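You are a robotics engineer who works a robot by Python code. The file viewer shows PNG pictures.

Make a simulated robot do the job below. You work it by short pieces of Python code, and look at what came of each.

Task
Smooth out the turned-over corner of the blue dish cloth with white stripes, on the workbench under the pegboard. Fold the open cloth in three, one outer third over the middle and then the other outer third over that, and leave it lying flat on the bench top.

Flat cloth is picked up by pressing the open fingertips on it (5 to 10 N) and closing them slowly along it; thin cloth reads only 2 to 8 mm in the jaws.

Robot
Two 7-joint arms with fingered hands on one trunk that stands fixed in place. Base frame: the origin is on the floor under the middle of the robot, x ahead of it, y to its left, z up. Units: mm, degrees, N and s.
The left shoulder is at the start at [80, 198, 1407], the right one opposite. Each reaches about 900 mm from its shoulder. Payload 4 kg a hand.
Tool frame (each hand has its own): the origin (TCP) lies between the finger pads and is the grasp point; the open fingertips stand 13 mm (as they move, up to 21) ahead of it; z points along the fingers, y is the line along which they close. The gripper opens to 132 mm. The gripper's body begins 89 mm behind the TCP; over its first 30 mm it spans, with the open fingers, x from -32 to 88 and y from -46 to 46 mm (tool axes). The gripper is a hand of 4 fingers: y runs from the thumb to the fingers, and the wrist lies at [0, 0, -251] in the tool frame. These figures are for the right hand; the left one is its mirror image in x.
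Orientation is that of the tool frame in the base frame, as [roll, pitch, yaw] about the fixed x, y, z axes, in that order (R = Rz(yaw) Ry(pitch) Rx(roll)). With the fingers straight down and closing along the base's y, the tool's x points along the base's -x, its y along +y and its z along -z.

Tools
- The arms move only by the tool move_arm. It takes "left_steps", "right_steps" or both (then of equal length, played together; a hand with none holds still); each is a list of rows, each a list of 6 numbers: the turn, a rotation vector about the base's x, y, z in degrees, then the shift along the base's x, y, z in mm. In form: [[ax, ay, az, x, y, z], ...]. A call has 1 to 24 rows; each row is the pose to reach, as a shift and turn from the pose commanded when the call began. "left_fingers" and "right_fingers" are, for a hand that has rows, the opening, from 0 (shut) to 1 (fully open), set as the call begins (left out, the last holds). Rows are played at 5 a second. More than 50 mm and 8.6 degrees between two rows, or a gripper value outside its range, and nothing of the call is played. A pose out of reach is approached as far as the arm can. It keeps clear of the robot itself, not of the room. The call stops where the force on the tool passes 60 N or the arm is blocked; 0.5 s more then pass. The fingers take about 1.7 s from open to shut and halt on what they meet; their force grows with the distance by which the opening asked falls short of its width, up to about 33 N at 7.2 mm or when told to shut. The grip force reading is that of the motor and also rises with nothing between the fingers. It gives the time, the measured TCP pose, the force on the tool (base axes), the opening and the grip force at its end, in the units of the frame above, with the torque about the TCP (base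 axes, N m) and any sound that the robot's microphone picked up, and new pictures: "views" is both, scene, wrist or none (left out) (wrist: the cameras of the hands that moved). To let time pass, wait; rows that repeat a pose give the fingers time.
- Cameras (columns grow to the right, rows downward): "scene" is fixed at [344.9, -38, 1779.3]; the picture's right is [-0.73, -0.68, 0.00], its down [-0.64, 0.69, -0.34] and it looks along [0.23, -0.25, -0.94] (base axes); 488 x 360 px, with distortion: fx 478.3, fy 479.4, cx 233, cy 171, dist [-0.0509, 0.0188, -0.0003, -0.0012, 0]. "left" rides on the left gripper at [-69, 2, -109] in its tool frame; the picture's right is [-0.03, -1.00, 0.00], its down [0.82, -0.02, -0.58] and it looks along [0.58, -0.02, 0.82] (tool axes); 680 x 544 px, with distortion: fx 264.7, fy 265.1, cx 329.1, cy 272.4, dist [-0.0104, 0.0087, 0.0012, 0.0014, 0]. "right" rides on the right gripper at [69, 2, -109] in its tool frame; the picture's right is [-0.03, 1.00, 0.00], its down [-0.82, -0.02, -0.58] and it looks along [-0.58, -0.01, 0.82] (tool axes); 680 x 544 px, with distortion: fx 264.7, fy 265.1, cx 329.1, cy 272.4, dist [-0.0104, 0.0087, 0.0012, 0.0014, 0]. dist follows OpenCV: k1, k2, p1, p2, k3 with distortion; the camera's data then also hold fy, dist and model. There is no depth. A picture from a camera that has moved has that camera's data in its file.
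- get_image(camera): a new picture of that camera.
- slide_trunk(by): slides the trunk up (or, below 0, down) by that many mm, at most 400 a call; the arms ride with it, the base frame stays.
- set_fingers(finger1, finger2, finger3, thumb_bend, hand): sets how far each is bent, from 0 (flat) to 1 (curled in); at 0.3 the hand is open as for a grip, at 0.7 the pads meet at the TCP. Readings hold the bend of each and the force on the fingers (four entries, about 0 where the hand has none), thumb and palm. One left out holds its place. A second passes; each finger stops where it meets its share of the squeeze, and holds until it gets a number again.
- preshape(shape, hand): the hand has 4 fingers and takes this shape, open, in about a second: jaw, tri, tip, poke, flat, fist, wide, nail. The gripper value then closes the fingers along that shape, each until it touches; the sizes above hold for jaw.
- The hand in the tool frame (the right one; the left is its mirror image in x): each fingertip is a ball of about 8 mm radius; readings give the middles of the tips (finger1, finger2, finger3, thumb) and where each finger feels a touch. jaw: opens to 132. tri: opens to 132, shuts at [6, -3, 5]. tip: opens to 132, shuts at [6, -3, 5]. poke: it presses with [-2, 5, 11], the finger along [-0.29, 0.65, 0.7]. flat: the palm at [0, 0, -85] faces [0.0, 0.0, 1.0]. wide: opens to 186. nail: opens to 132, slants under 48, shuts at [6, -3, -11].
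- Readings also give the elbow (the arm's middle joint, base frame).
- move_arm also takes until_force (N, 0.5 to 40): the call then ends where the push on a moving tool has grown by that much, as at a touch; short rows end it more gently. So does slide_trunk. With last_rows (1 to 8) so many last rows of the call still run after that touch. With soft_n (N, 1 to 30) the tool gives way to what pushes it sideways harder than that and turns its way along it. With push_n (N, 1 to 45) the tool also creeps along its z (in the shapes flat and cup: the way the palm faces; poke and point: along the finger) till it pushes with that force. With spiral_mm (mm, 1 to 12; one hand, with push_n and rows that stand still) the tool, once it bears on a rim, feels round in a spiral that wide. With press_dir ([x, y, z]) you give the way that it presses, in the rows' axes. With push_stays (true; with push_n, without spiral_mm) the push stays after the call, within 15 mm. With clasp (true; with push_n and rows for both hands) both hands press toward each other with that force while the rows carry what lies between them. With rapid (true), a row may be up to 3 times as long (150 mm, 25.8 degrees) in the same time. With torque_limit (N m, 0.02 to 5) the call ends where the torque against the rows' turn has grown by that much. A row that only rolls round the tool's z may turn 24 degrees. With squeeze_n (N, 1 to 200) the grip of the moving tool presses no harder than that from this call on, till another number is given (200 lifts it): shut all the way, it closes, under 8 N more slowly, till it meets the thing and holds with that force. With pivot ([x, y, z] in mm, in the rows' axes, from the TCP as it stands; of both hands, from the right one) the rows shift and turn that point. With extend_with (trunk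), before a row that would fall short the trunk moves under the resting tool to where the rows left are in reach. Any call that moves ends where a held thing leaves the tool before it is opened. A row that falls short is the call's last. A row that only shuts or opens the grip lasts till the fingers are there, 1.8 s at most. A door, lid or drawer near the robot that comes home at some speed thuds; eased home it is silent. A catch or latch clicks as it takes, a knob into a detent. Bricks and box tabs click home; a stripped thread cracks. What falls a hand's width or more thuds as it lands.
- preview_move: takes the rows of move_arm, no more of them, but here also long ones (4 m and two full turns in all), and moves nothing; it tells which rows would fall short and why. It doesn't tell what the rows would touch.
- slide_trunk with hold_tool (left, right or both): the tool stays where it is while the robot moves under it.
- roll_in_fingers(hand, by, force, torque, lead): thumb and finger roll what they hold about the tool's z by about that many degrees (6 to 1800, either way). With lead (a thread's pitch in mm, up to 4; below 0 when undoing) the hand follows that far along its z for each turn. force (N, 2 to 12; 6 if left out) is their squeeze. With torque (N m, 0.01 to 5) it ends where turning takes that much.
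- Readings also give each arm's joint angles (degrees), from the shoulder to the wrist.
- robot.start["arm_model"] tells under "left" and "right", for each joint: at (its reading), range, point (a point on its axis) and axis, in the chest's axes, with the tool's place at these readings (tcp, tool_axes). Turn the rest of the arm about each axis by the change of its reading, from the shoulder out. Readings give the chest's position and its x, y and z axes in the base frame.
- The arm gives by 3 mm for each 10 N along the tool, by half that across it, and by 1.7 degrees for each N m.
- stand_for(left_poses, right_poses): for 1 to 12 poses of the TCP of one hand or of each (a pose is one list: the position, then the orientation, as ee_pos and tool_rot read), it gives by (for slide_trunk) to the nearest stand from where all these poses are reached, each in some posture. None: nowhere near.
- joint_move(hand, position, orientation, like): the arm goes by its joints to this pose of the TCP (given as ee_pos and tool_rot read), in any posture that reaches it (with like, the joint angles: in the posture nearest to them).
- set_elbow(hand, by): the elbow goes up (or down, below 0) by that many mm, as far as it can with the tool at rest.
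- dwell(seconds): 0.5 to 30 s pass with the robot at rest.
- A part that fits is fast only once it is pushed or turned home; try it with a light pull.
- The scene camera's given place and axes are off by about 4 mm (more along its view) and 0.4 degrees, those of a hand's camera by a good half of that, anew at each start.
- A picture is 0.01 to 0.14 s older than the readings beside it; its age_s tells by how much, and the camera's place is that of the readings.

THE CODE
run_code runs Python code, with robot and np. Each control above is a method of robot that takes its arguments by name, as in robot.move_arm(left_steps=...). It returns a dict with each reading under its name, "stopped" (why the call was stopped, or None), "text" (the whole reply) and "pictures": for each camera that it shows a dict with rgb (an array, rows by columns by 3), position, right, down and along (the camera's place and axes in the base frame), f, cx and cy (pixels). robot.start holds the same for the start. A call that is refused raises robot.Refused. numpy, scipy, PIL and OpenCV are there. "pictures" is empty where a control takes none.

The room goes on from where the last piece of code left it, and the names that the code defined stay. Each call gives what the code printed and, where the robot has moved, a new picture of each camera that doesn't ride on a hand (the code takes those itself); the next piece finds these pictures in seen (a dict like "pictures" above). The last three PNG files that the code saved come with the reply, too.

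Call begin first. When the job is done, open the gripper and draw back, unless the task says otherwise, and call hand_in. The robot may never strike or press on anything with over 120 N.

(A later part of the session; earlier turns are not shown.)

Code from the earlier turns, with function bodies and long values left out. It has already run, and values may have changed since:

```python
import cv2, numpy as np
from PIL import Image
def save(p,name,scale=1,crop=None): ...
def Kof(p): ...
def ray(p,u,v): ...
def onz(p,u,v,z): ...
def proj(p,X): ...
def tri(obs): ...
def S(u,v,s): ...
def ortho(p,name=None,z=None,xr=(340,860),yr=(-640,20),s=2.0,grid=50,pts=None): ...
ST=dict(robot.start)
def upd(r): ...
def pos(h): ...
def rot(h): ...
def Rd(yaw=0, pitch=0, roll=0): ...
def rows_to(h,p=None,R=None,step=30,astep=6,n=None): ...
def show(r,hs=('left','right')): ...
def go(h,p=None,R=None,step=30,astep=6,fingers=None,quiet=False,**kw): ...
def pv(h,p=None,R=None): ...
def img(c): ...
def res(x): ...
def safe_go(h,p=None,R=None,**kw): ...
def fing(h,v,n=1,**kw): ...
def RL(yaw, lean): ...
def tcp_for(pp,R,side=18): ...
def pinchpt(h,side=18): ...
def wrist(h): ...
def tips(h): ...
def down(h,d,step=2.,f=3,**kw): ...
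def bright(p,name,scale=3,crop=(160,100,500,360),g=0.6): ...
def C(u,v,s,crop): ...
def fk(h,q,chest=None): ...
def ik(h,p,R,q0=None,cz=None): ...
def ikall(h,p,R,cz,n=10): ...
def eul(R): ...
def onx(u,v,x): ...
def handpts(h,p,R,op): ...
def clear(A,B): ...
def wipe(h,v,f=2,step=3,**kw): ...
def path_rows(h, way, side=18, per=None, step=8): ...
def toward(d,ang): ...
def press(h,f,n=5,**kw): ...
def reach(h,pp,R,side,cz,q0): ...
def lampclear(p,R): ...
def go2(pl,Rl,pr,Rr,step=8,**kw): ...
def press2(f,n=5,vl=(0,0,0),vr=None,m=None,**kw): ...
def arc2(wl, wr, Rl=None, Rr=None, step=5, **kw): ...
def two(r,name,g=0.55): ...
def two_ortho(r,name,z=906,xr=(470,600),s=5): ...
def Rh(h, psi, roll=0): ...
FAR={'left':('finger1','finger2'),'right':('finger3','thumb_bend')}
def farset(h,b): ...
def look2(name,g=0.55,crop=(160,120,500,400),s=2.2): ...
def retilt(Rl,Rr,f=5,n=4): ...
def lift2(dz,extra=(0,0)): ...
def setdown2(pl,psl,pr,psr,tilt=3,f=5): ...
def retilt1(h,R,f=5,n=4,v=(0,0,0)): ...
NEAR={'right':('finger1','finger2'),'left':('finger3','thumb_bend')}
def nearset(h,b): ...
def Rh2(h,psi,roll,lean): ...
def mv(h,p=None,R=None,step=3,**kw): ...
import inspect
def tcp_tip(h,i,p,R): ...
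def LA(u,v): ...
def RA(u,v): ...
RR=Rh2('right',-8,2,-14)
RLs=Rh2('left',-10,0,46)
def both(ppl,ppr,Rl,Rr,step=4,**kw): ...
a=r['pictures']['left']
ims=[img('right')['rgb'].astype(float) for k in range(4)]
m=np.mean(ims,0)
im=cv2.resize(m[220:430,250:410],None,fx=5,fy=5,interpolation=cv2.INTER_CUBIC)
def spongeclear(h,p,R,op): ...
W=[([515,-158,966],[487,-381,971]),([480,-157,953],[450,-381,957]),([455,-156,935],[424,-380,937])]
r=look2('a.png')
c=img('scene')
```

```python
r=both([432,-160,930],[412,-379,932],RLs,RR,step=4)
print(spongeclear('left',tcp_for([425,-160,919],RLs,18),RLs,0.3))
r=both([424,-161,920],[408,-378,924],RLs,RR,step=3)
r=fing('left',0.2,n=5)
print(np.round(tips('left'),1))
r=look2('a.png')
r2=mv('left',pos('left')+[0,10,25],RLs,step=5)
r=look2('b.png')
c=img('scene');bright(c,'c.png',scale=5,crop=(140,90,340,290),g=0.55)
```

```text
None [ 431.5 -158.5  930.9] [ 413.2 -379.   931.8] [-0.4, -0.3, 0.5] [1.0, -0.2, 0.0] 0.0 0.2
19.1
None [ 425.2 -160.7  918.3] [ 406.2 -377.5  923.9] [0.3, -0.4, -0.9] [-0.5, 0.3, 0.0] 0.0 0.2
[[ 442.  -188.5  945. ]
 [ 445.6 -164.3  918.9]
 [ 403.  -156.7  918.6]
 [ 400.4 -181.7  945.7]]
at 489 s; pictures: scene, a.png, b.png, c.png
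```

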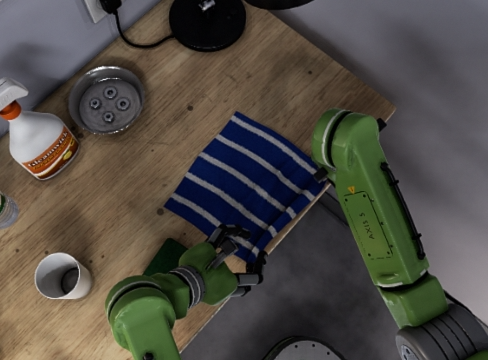

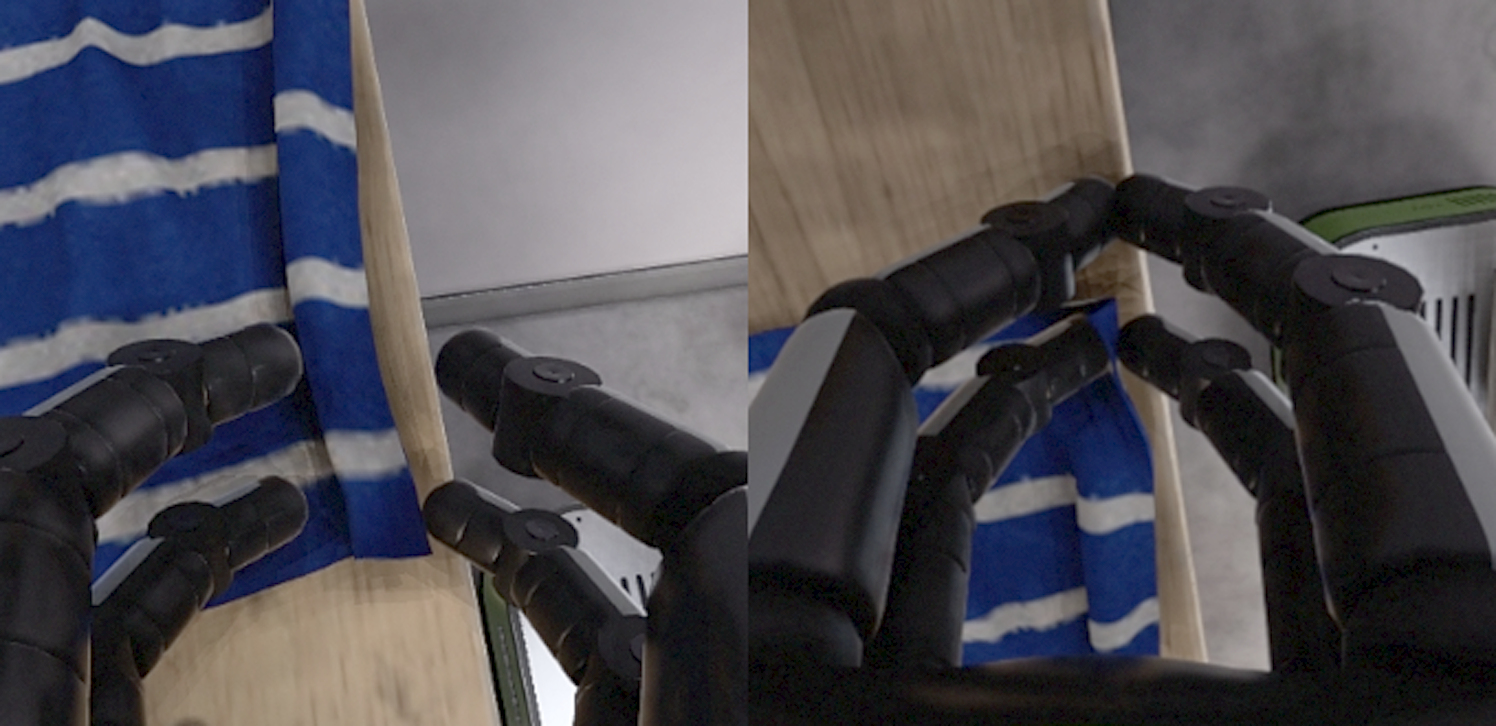

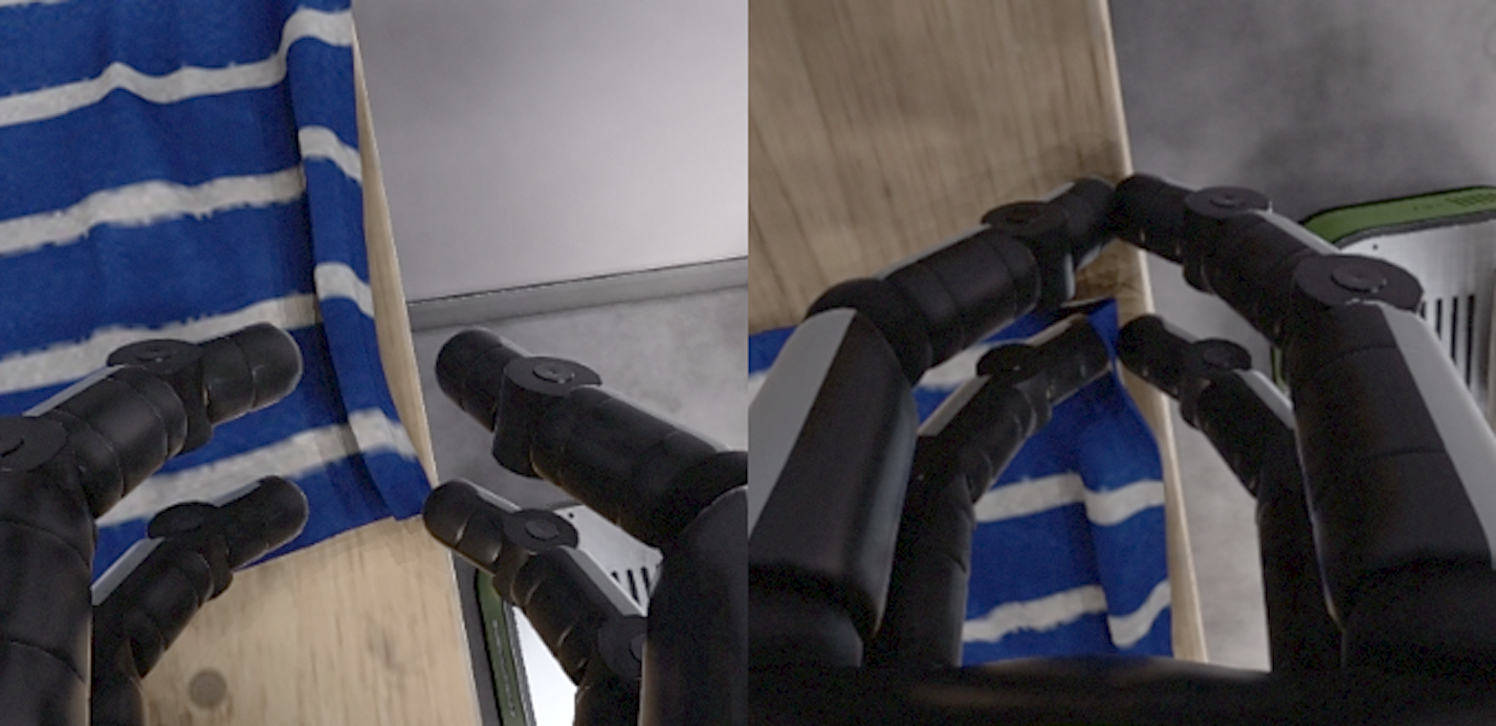

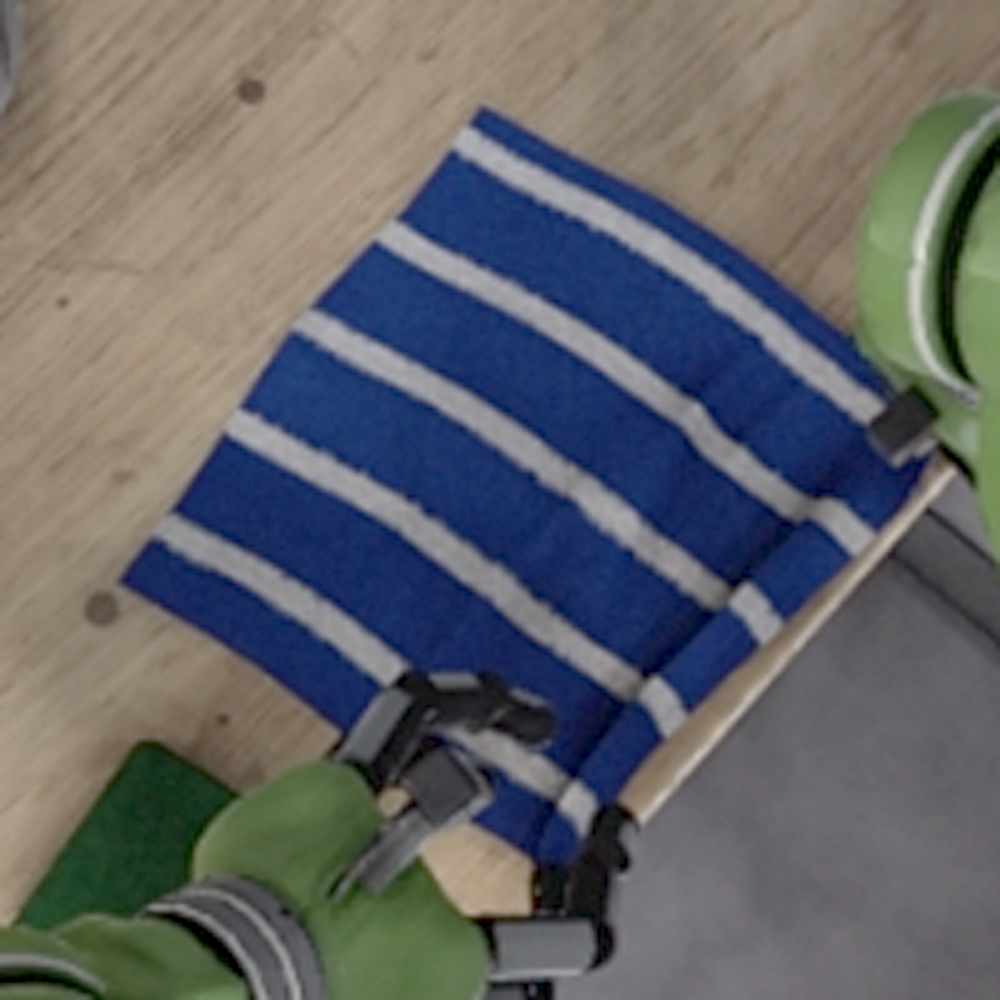

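```python
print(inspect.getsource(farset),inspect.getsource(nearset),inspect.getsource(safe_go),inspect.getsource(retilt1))
r=fing('left',1.0,n=4,squeeze_n=20)
Rv=Rh2('left',0,0,25)
r=mv('left',[440,-165,975],Rv,step=10)
a=img('left');c=img('scene')
bright(a,'a.png',scale=1.6,crop=None,g=0.55)
ortho(a,'b.png',z=904,xr=(370,540),yr=(-400,-120),s=4.5,grid=20)
ortho(c,'c.png',z=902,xr=(370,700),yr=(-450,-100),s=2.6,grid=50);
```

```text
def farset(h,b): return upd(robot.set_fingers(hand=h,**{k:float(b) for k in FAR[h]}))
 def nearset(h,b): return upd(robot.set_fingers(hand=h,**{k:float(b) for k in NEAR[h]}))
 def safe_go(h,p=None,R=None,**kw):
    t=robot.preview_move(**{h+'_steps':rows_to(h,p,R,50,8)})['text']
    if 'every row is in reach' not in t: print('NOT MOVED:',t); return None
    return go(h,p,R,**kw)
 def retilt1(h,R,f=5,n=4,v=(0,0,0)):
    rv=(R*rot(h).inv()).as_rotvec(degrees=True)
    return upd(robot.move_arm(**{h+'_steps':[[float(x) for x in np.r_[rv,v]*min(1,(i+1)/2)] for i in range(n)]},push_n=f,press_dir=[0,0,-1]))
at 495 s; pictures: scene, a.png, b.png, c.png
```

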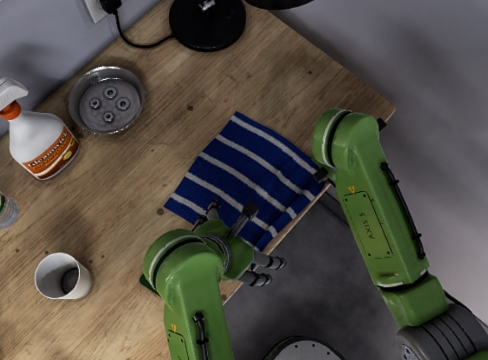

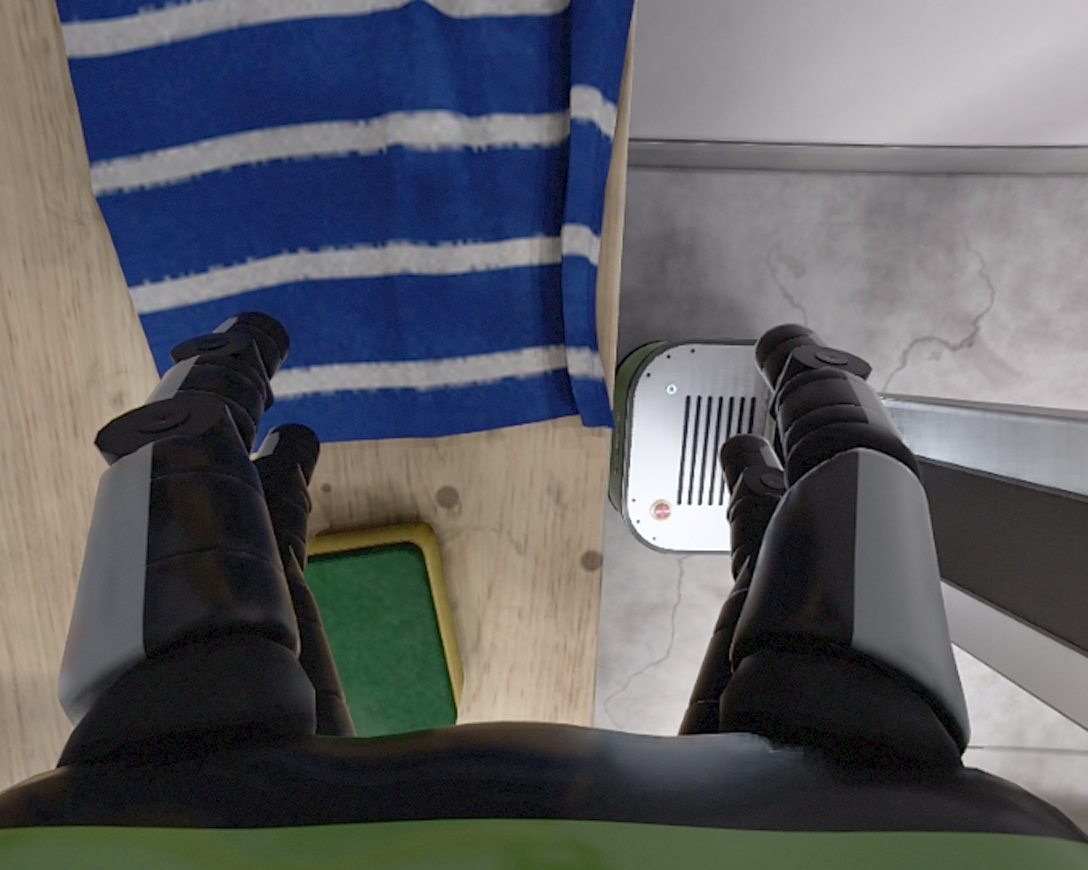

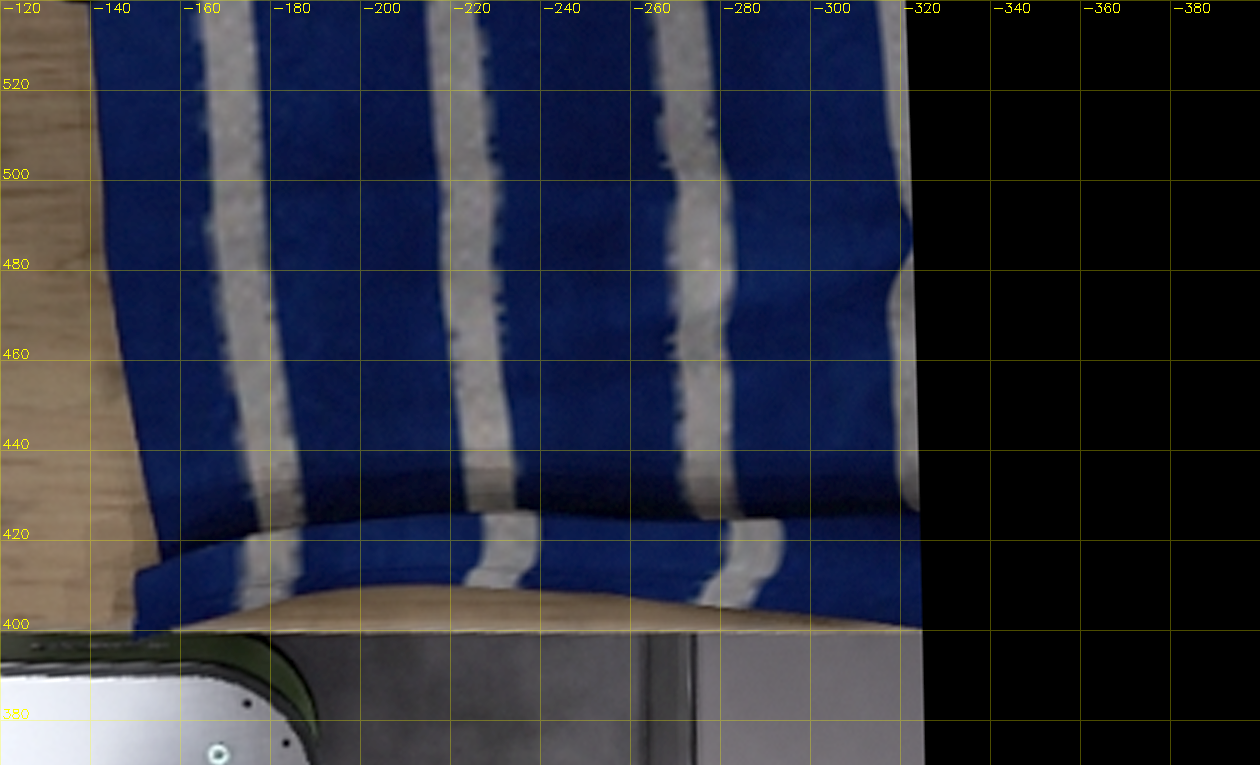

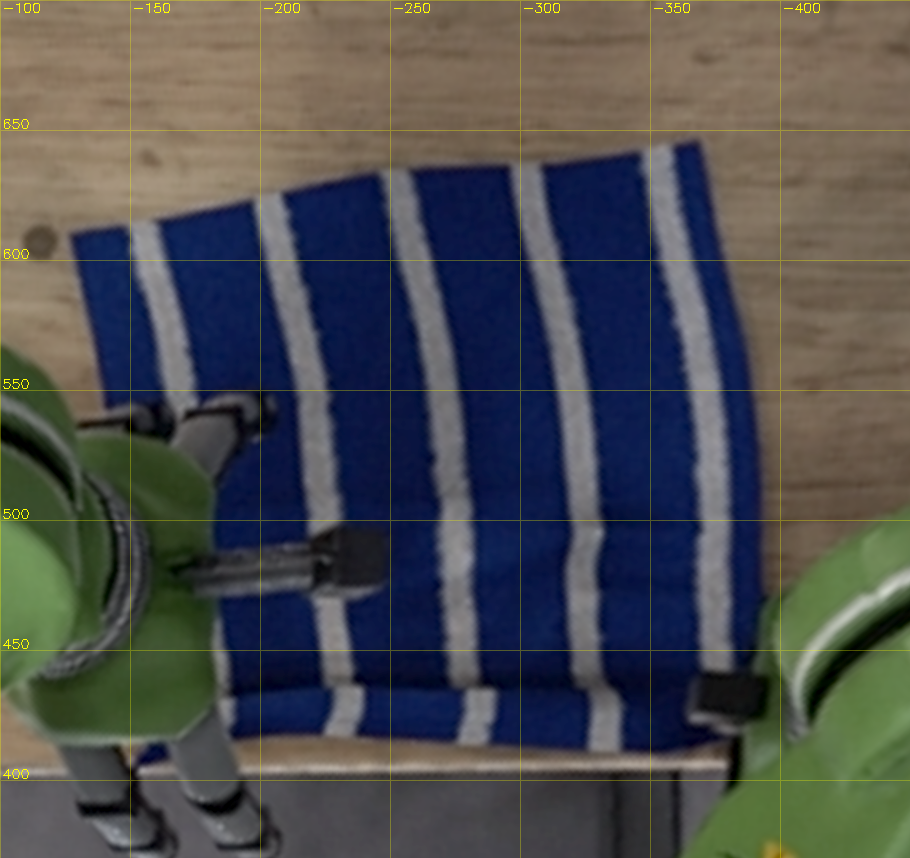

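```python
print(FAR,NEAR)
r=upd(robot.set_fingers(hand='left',finger1=0.5,finger2=0.5,finger3=0.68,thumb_bend=0.68))
print(ST['left_fingertips'])
R0=Rh2('left',0,-1.5,0)
r=mv('left',[447,-185,935],R0,step=8)
print(np.round(tips('left'),1), spongeclear('left',pos('left')-[0,0,20],R0,0.5))
r=down('left',24,step=1.5,f=2)
print(r['stopped'],np.round(tips('left'),1),r['left_ft_force'])
r=press('left',5,n=5)
print(np.round(tips('left'),1),r['left_ft_force'],r['left_finger forces'])
a=img('left');bright(a,'a.png',scale=3,crop=(160,100,500,400),g=0.55)
```

```text
{'left': ('finger1', 'finger2'), 'right': ('finger3', 'thumb_bend')} {'right': ('finger1', 'finger2'), 'left': ('finger3', 'thumb_bend')}
[[-17.9, 55.3, 7.9], [17.7, 57.0, 7.9], [17.9, -34.8, 11.4], [-18.4, -20.9, 11.6]]
[[ 487.7 -202.7  926.7]
 [ 488.3 -165.8  926.7]
 [ 434.8 -166.5  929.9]
 [ 436.  -203.1  928.7]] 48.7
stopped in row 15 (left hand): the force on the tool changed by as much as was asked; the commanded pose now lies on the row's line, as far along as the tool got [[ 486.2 -203.9  908.6]
 [ 486.6 -167.9  909.4]
 [ 433.3 -167.7  911.4]
 [ 434.6 -204.3  910.3]] [-0.9, -0.7, 0.9]
[[ 487.1 -202.5  909.5]
 [ 487.6 -166.5  910.2]
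 [ 434.2 -166.2  912. ]
 [ 435.5 -202.8  911.1]] [1.4, 0.3, 4.6] [0.0, 0.0, 0.1, 0.1, 0.1, 0.0]
at 506 s; pictures: scene, a.png
```

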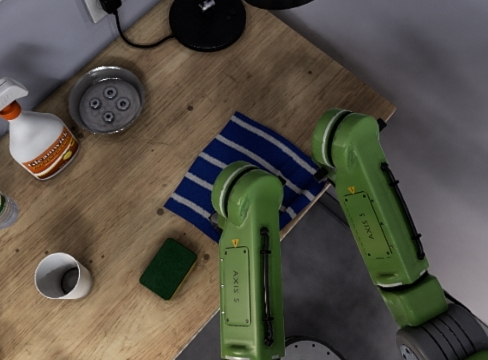

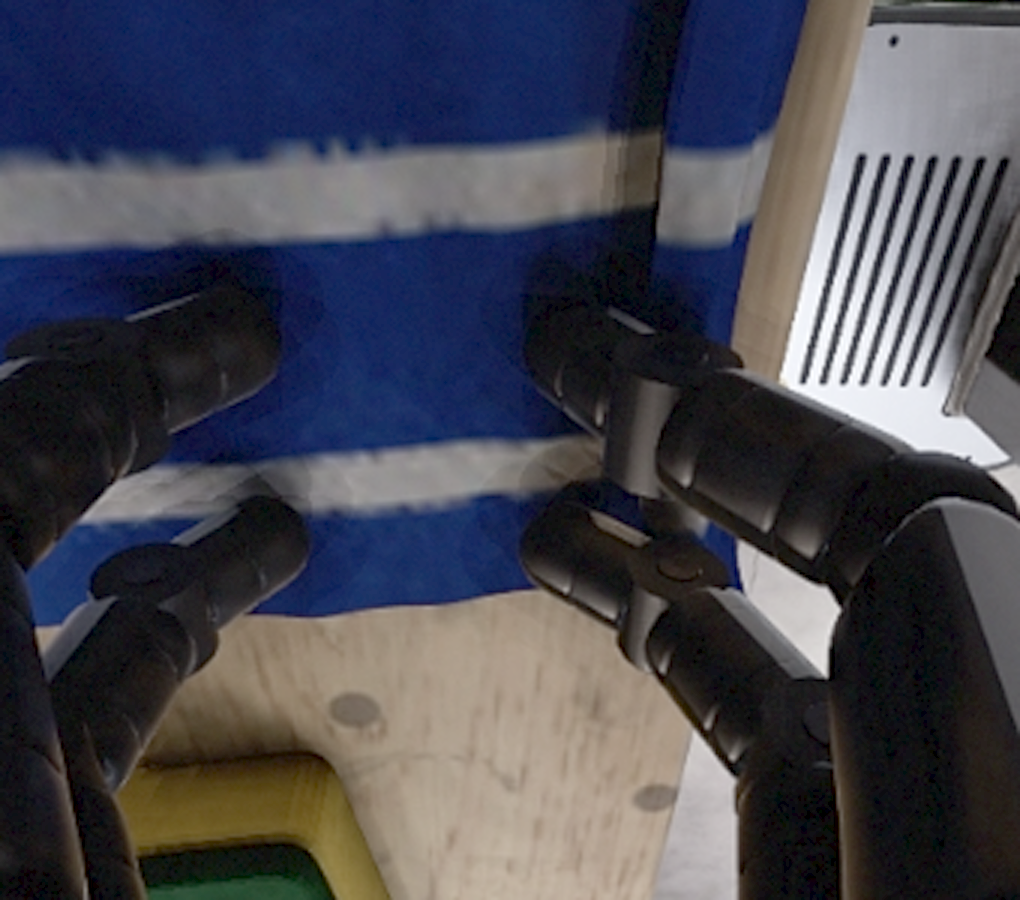

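```python
ims=[]
for b_ in (0.58,0.48,0.38):
    r=nearset('left',b_)
    print(b_,np.round(tips('left'),1).tolist(),r['left_ft_force'],r['left_finger forces'])
    ims.append(img('left')['rgb'][60:400,250:560])
im=cv2.resize(np.hstack(ims),None,fx=1.7,fy=1.7,interpolation=cv2.INTER_CUBIC)
Image.fromarray((255*(im/255.)**0.55).astype(np.uint8)).save('a.png')
b=img('right');bright(b,'b.png',scale=3,crop=(200,200,480,440),g=0.55)
```

```text
0.58 [[487.1, -202.5, 909.5], [487.6, -166.5, 910.2], [418.3, -166.0, 911.3], [416.7, -203.0, 911.8]] [-0.6, -0.2, 5.1] [0.1, 0.0, 0.0, 0.1, 0.1, 0.1]
0.48 [[487.1, -202.5, 909.5], [487.6, -166.5, 910.2], [402.6, -166.7, 911.0], [401.8, -203.5, 911.8]] [0.0, 0.5, 5.7] [0.0, 0.0, 0.1, 0.1, 0.0, 0.0]
0.38 [[487.1, -202.5, 909.5], [487.6, -166.5, 910.2], [386.1, -166.3, 912.3], [382.9, -203.0, 912.6]] [-0.2, 1.0, 5.1] [0.0, 0.0, 0.1, 0.0, 0.0, 0.1]
at 513 s; pictures: scene, a.png, b.png
```

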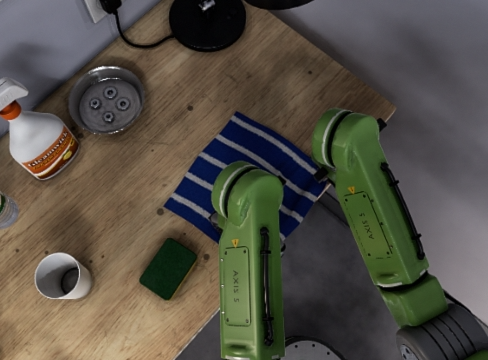

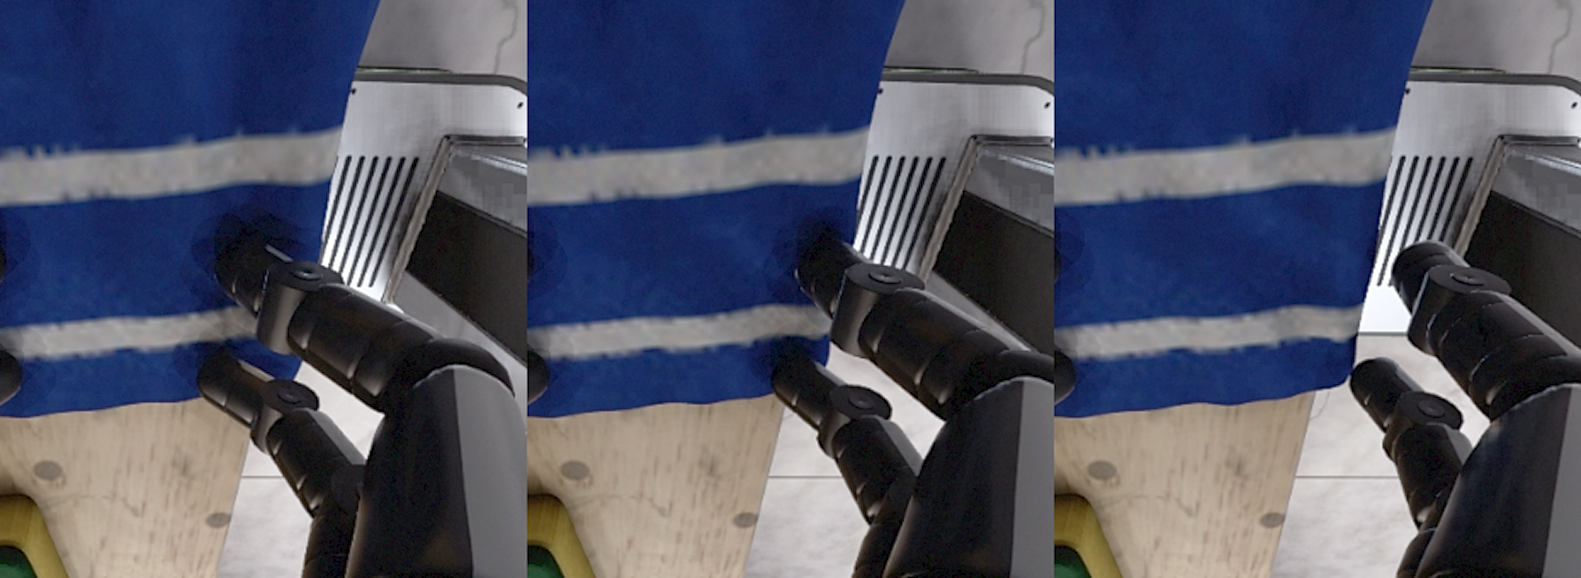

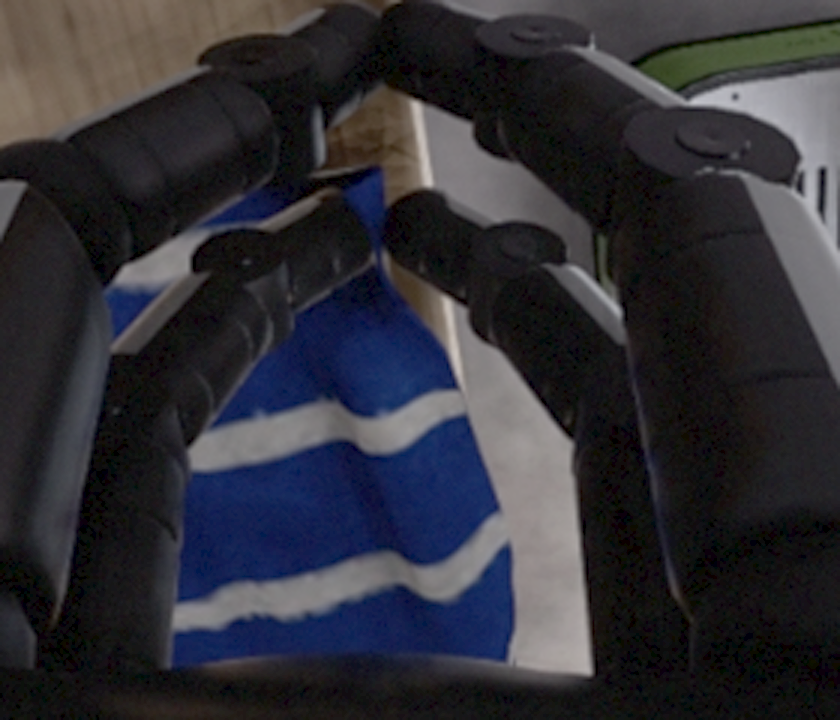

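```python
r=wipe('left',[20,0,0],f=4,step=2)
print(r['stopped'],np.round(tips('left'),1).tolist(),r['left_ft_force'],r['left_finger forces'])
r=mv('left',pos('left')+[0,0,12],R0,step=3)
r=fing('left',1.0,n=4)
r=mv('left',[420,-165,960],Rv,step=10)
a=img('left');c=img('scene')
bright(a,'a.png',scale=1.6,crop=None,g=0.55)
ortho(a,'b.png',z=900,xr=(350,520),yr=(-400,-120),s=4.5,grid=20)
ortho(c,'c.png',z=902,xr=(350,700),yr=(-450,-100),s=2.6,grid=50);
```

```text
None [[504.0, -202.6, 909.2], [504.4, -167.0, 910.7], [404.2, -166.8, 911.6], [402.0, -203.2, 912.1]] [-0.5, 0.2, 3.7] [0.1, 0.1, 0.1, 0.0, 0.0, 0.0]
at 523 s; pictures: scene, a.png, b.png, c.png
```

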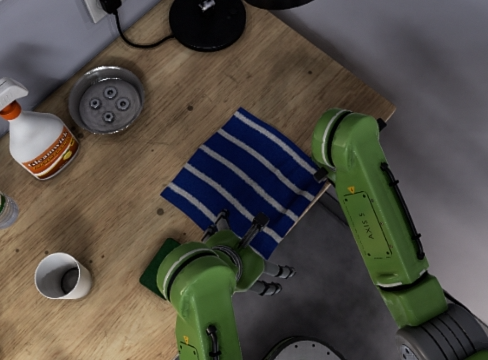

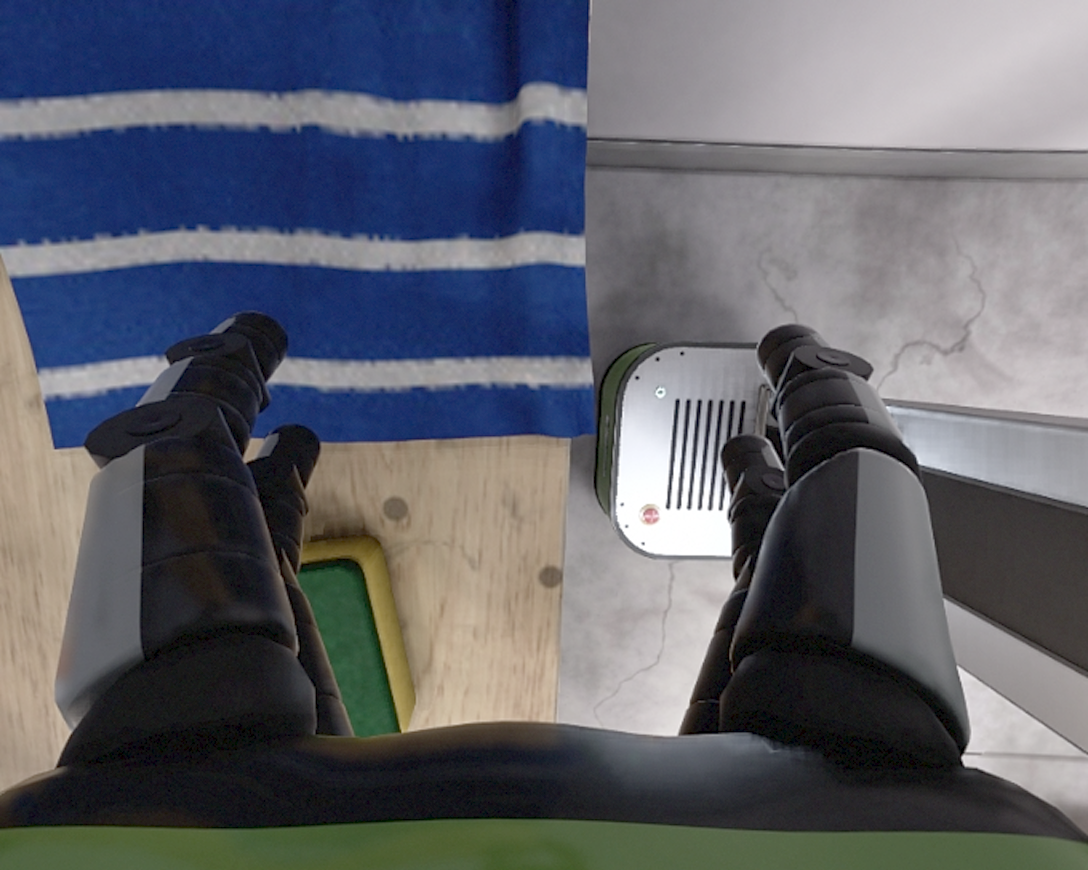

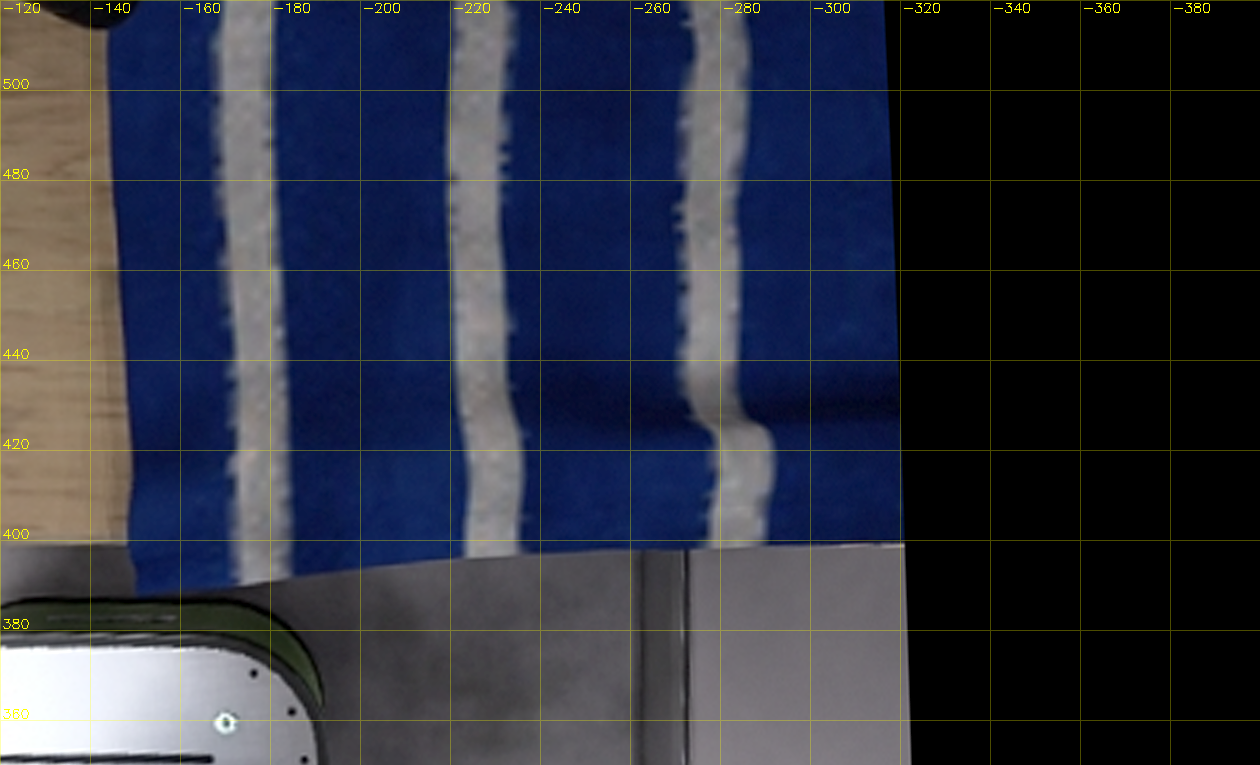

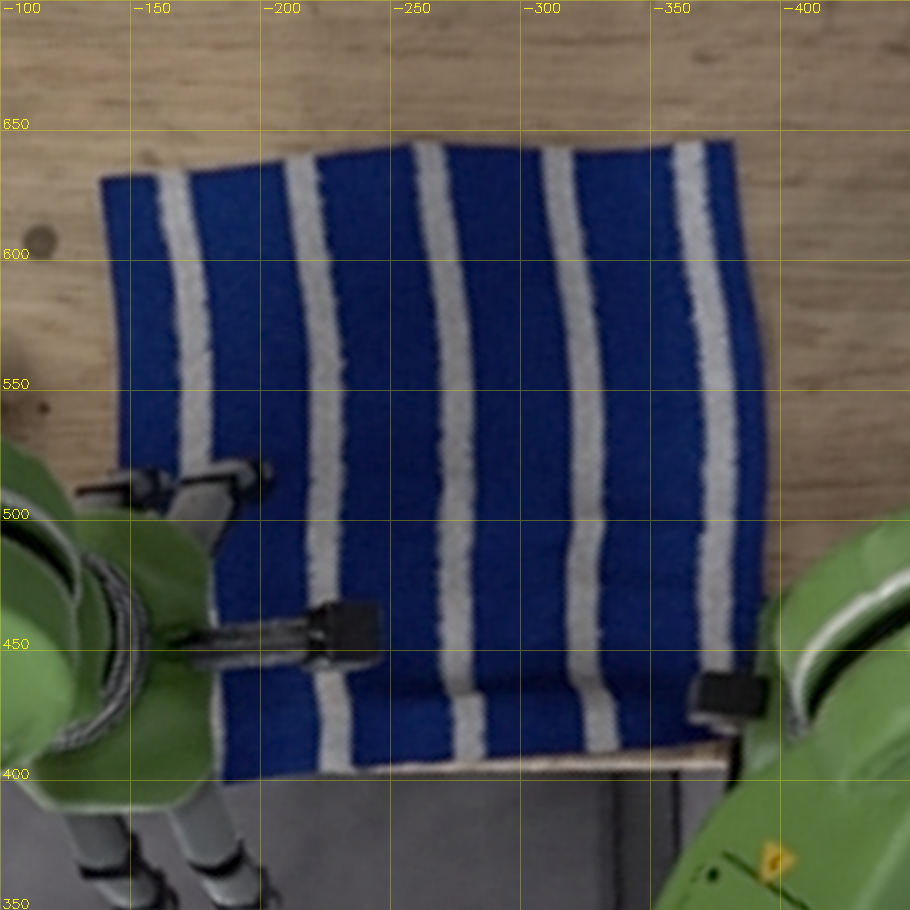

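```python
a0=a
r=fing('left',0.45,n=4)
RS=Rh2('left',0,24,30)
loc=np.array(ST['left_fingertips']);print(loc)
p=tcp_tip('left',2,[362,-163,895],RS)
print(np.round(p+RS.apply(loc),1))
p0=p+[0,0,25]
print(robot.preview_move(left_steps=rows_to('left',p0,RS,8))['text'][:200])
r=safe_go('left',p0,RS,step=10)
r=mv('left',p,RS,step=5)
a=img('left')
bright(a,'a.png',scale=3,crop=(160,100,500,400),g=0.55)
bright(a0,'b.png',scale=3,crop=(160,100,500,400),g=0.55)
print(np.round(tips('left'),1))
```

```text
[[-18.5  37.6   5.1]
 [ 18.6  37.4   4.5]
 [ 18.  -36.7   5.2]
 [-18.7 -37.3   4.8]]
[[ 422.4 -194.6  942. ]
 [ 429.6 -162.1  925.4]
 [ 362.  -163.   895. ]
 [ 353.8 -194.6  911.8]]
every row is in reach
left fingertips at the last pose, as now bent (base frame): [[423.0, -194.0, 966.0], [430.0, -163.0, 950.0], [362.0, -163.0, 919.0], [354.0, -195.0, 936.0]]
t 529.7 stopped None
  left [390.9, -178.2, 946.8] [152.6, 27.0, 76.3] F [-0.6, -0.5, -0.1] w 60.3 gf 0.0 ff [0.0, 0.0, 0.1, 0.0, 0.0, 0.0] elbow [102.4, 173.1, 1080.6] q [-48.2, -23.5, 46.3, 86.0, 28.7, -84.6, 65.8]
[[ 424.1 -192.9  940.9]
 [ 431.1 -160.4  924.4]
 [ 363.  -160.9  894.2]
 [ 354.9 -192.6  910.9]]
at 532 s; pictures: scene, a.png, b.png
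```

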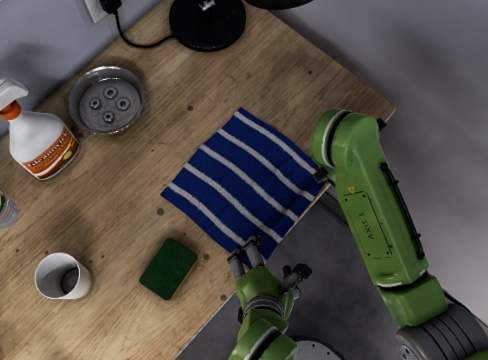

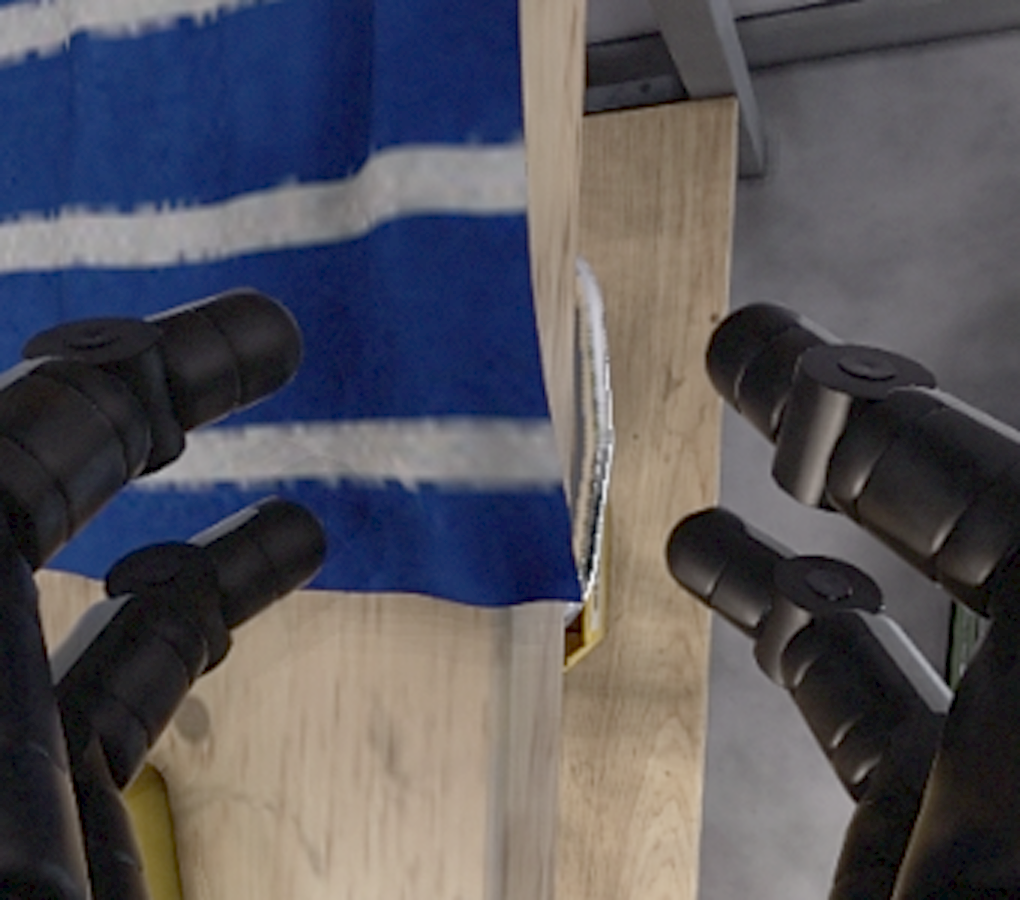

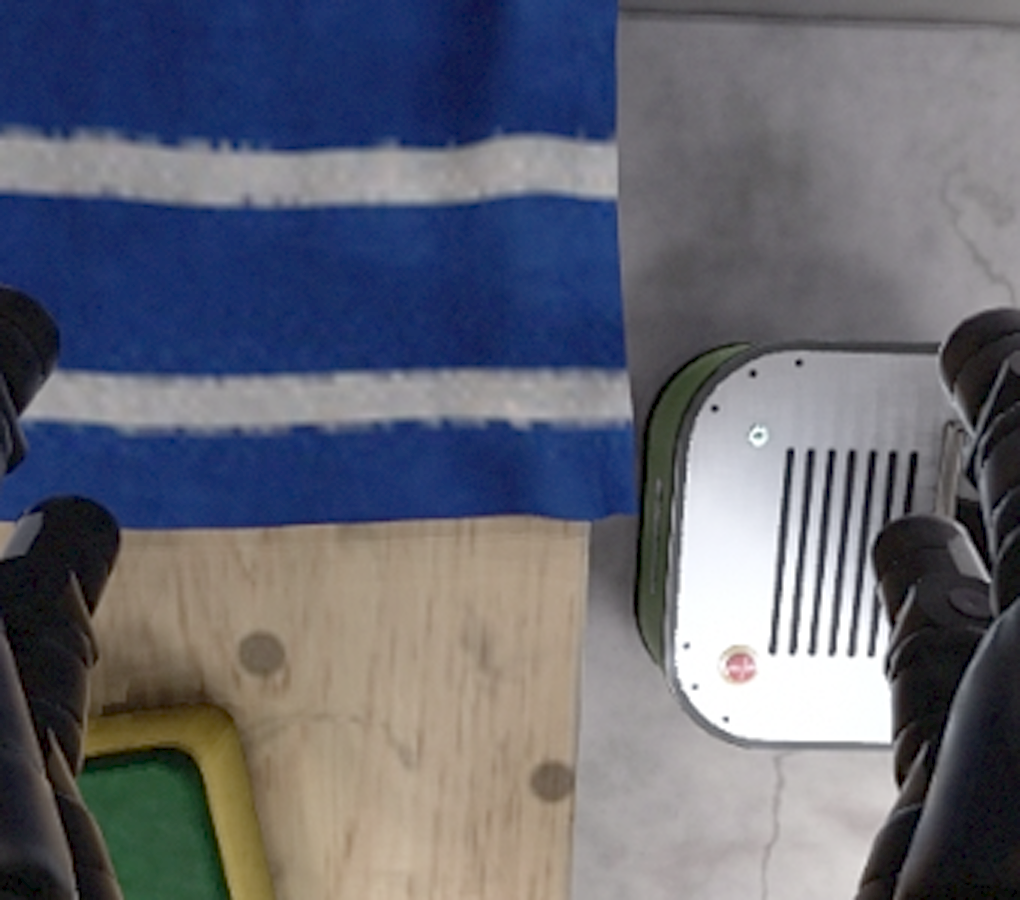

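```python
def CC(u,v): return (160+u/3,100+v/3)
for p1,p2 in [((581,600),(638,514)),((562,487),(632,422)),((550,421),(627,369)),((529,211),(618,198))]:
    X,e=tri([(a,*CC(*p1)),(a0,*CC(*p2))]);print(np.round(X,1),np.round(e,1))
print(onz(a,*CC(510,700),900),onz(a0,*CC(583,600),900), onz(a,*CC(492,700),900))
```

```text
[ 385.6 -148.   892.6] [0.7 0.7]
[ 389.  -170.9  896.2] [1.2 1.2]
[ 391.3 -183.5  897.9] [1.2 1.2]
[ 395.8 -222.   900.2] [1. 1.]
[ 397.15986822 -127.34915469  900.        ] [ 399.60151928 -128.01959595  900.        ] [ 401.05785766 -126.73885853  900.        ]
at 532 s; pictures: none, as the robot has not moved
```

```python
def tipgo(h,i,q,R,step=3,**kw):
    r=mv(h,tcp_tip(h,i,q,R),R,step=step,**kw);print(np.round(tips(h)[i],1),r[h+'_ft_force'],r[h+'_finger forces']);return r
tipgo('left',2,[372,-160,882.5],RS,step=4)
tipgo('left',2,[389.5,-160,882.5],RS,step=2,until_force=2)
ims=[img('left')['rgb'][150:350,250:480]]
tipgo('left',2,[390,-160,900],RS,step=2)
ims.append(img('left')['rgb'][150:350,250:480])
tipgo('left',2,[393,-160,907.5],RS,step=2)
tipgo('left',2,[400,-160,911],RS,step=2)
ims.append(img('left')['rgb'][150:350,250:480])
im=cv2.resize(np.hstack(ims),None,fx=2.4,fy=2.4,interpolation=cv2.INTER_CUBIC)
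Image.fromarray((255*(im/255.)**0.55).astype(np.uint8)).save('a.png')
```

```text
[ 370.6 -159.4  883.5] [0.6, 0.4, 0.1] [0.0, 0.1, 0.0, 0.0, 0.0, 0.1]
[ 388.  -160.4  882.8] [-0.7, 1.1, 0.2] [0.0, 0.0, 0.0, 0.1, 0.1, 0.0]
[ 391.3 -160.6  899.8] [0.0, 0.6, 1.2] [0.1, 0.0, 0.1, 0.0, 0.0, 0.0]
[ 392.3 -161.1  908.5] [0.2, 0.4, 0.3] [0.1, 0.0, 0.0, 0.1, 0.0, 0.1]
[ 394.7 -159.5  907.1] [-3.0, -0.3, 0.8] [0.0, 0.0, 3.1, 0.0, 0.0, 0.0]
at 543 s; pictures: scene, a.png
```

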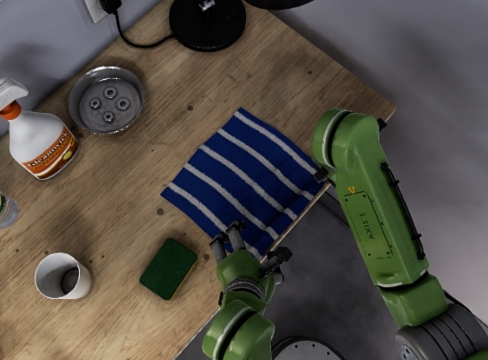

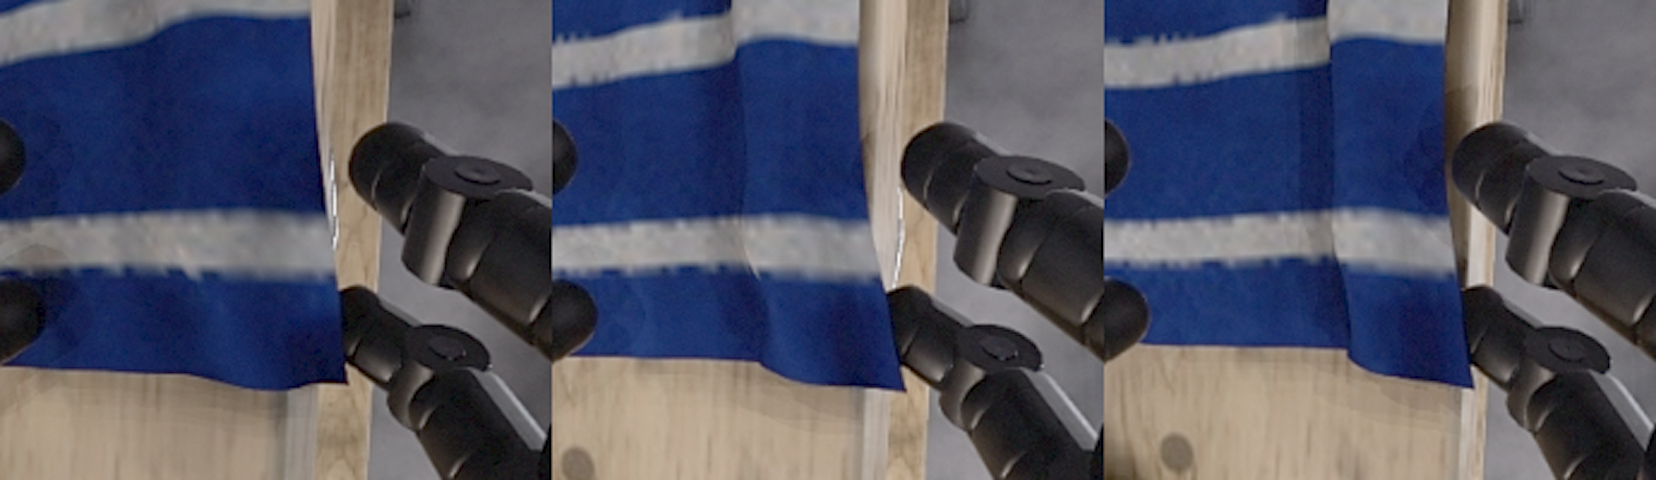

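```python
tipgo('left',2,[388.5,-160,907],RS,step=2)
RS2=Rh2('left',0,42,30)
p=tcp_tip('left',2,[388.5,-160,907],RS2)
print(robot.preview_move(left_steps=rows_to('left',p,RS2,8))['text'][:200])
ims=[img('left')['rgb'][150:350,250:480]]
def pivrot(h,i,R,n=8,q=None):
    t=tips(h)[i];q=t if q is None else np.array(q,float)
    rv=(R*rot(h).inv()).as_rotvec(degrees=True)
    rows=[[float(x) for x in np.r_[rv,q-t]*(k+1)/n] for k in range(n)]
    return upd(robot.move_arm(**{h+'_steps':rows},pivot=[float(x) for x in t-pos(h)]))
r=pivrot('left',2,RS2,n=10,q=[388.5,-160,907]);print(r['stopped'],np.round(tips('left'),1),r['left_joint angles'])
ims.append(img('left')['rgb'][150:350,250:480])
im=cv2.resize(np.hstack(ims),None,fx=3,fy=3,interpolation=cv2.INTER_CUBIC)
Image.fromarray((255*(im/255.)**0.55).astype(np.uint8)).save('a.png')
```

```text
[ 399.9 -158.8  912.8] [1.1, 1.0, -0.1] [0.0, 0.1, 0.2, 0.0, 0.1, 0.0]
every row is in reach
left fingertips at the last pose, as now bent (base frame): [[428.0, -191.0, 966.0], [440.0, -160.0, 953.0], [385.0, -160.0, 903.0], [371.0, -192.0, 916.0]]
None [[ 427.2 -192.   966. ]
 [ 439.1 -159.5  952.4]
 [ 382.5 -159.5  901.8]
 [ 370.6 -191.4  916.2]] [-54.4, -26.9, 38.9, 90.1, 4.1, -62.9, 62.5]
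at 550 s; pictures: scene, a.png
```

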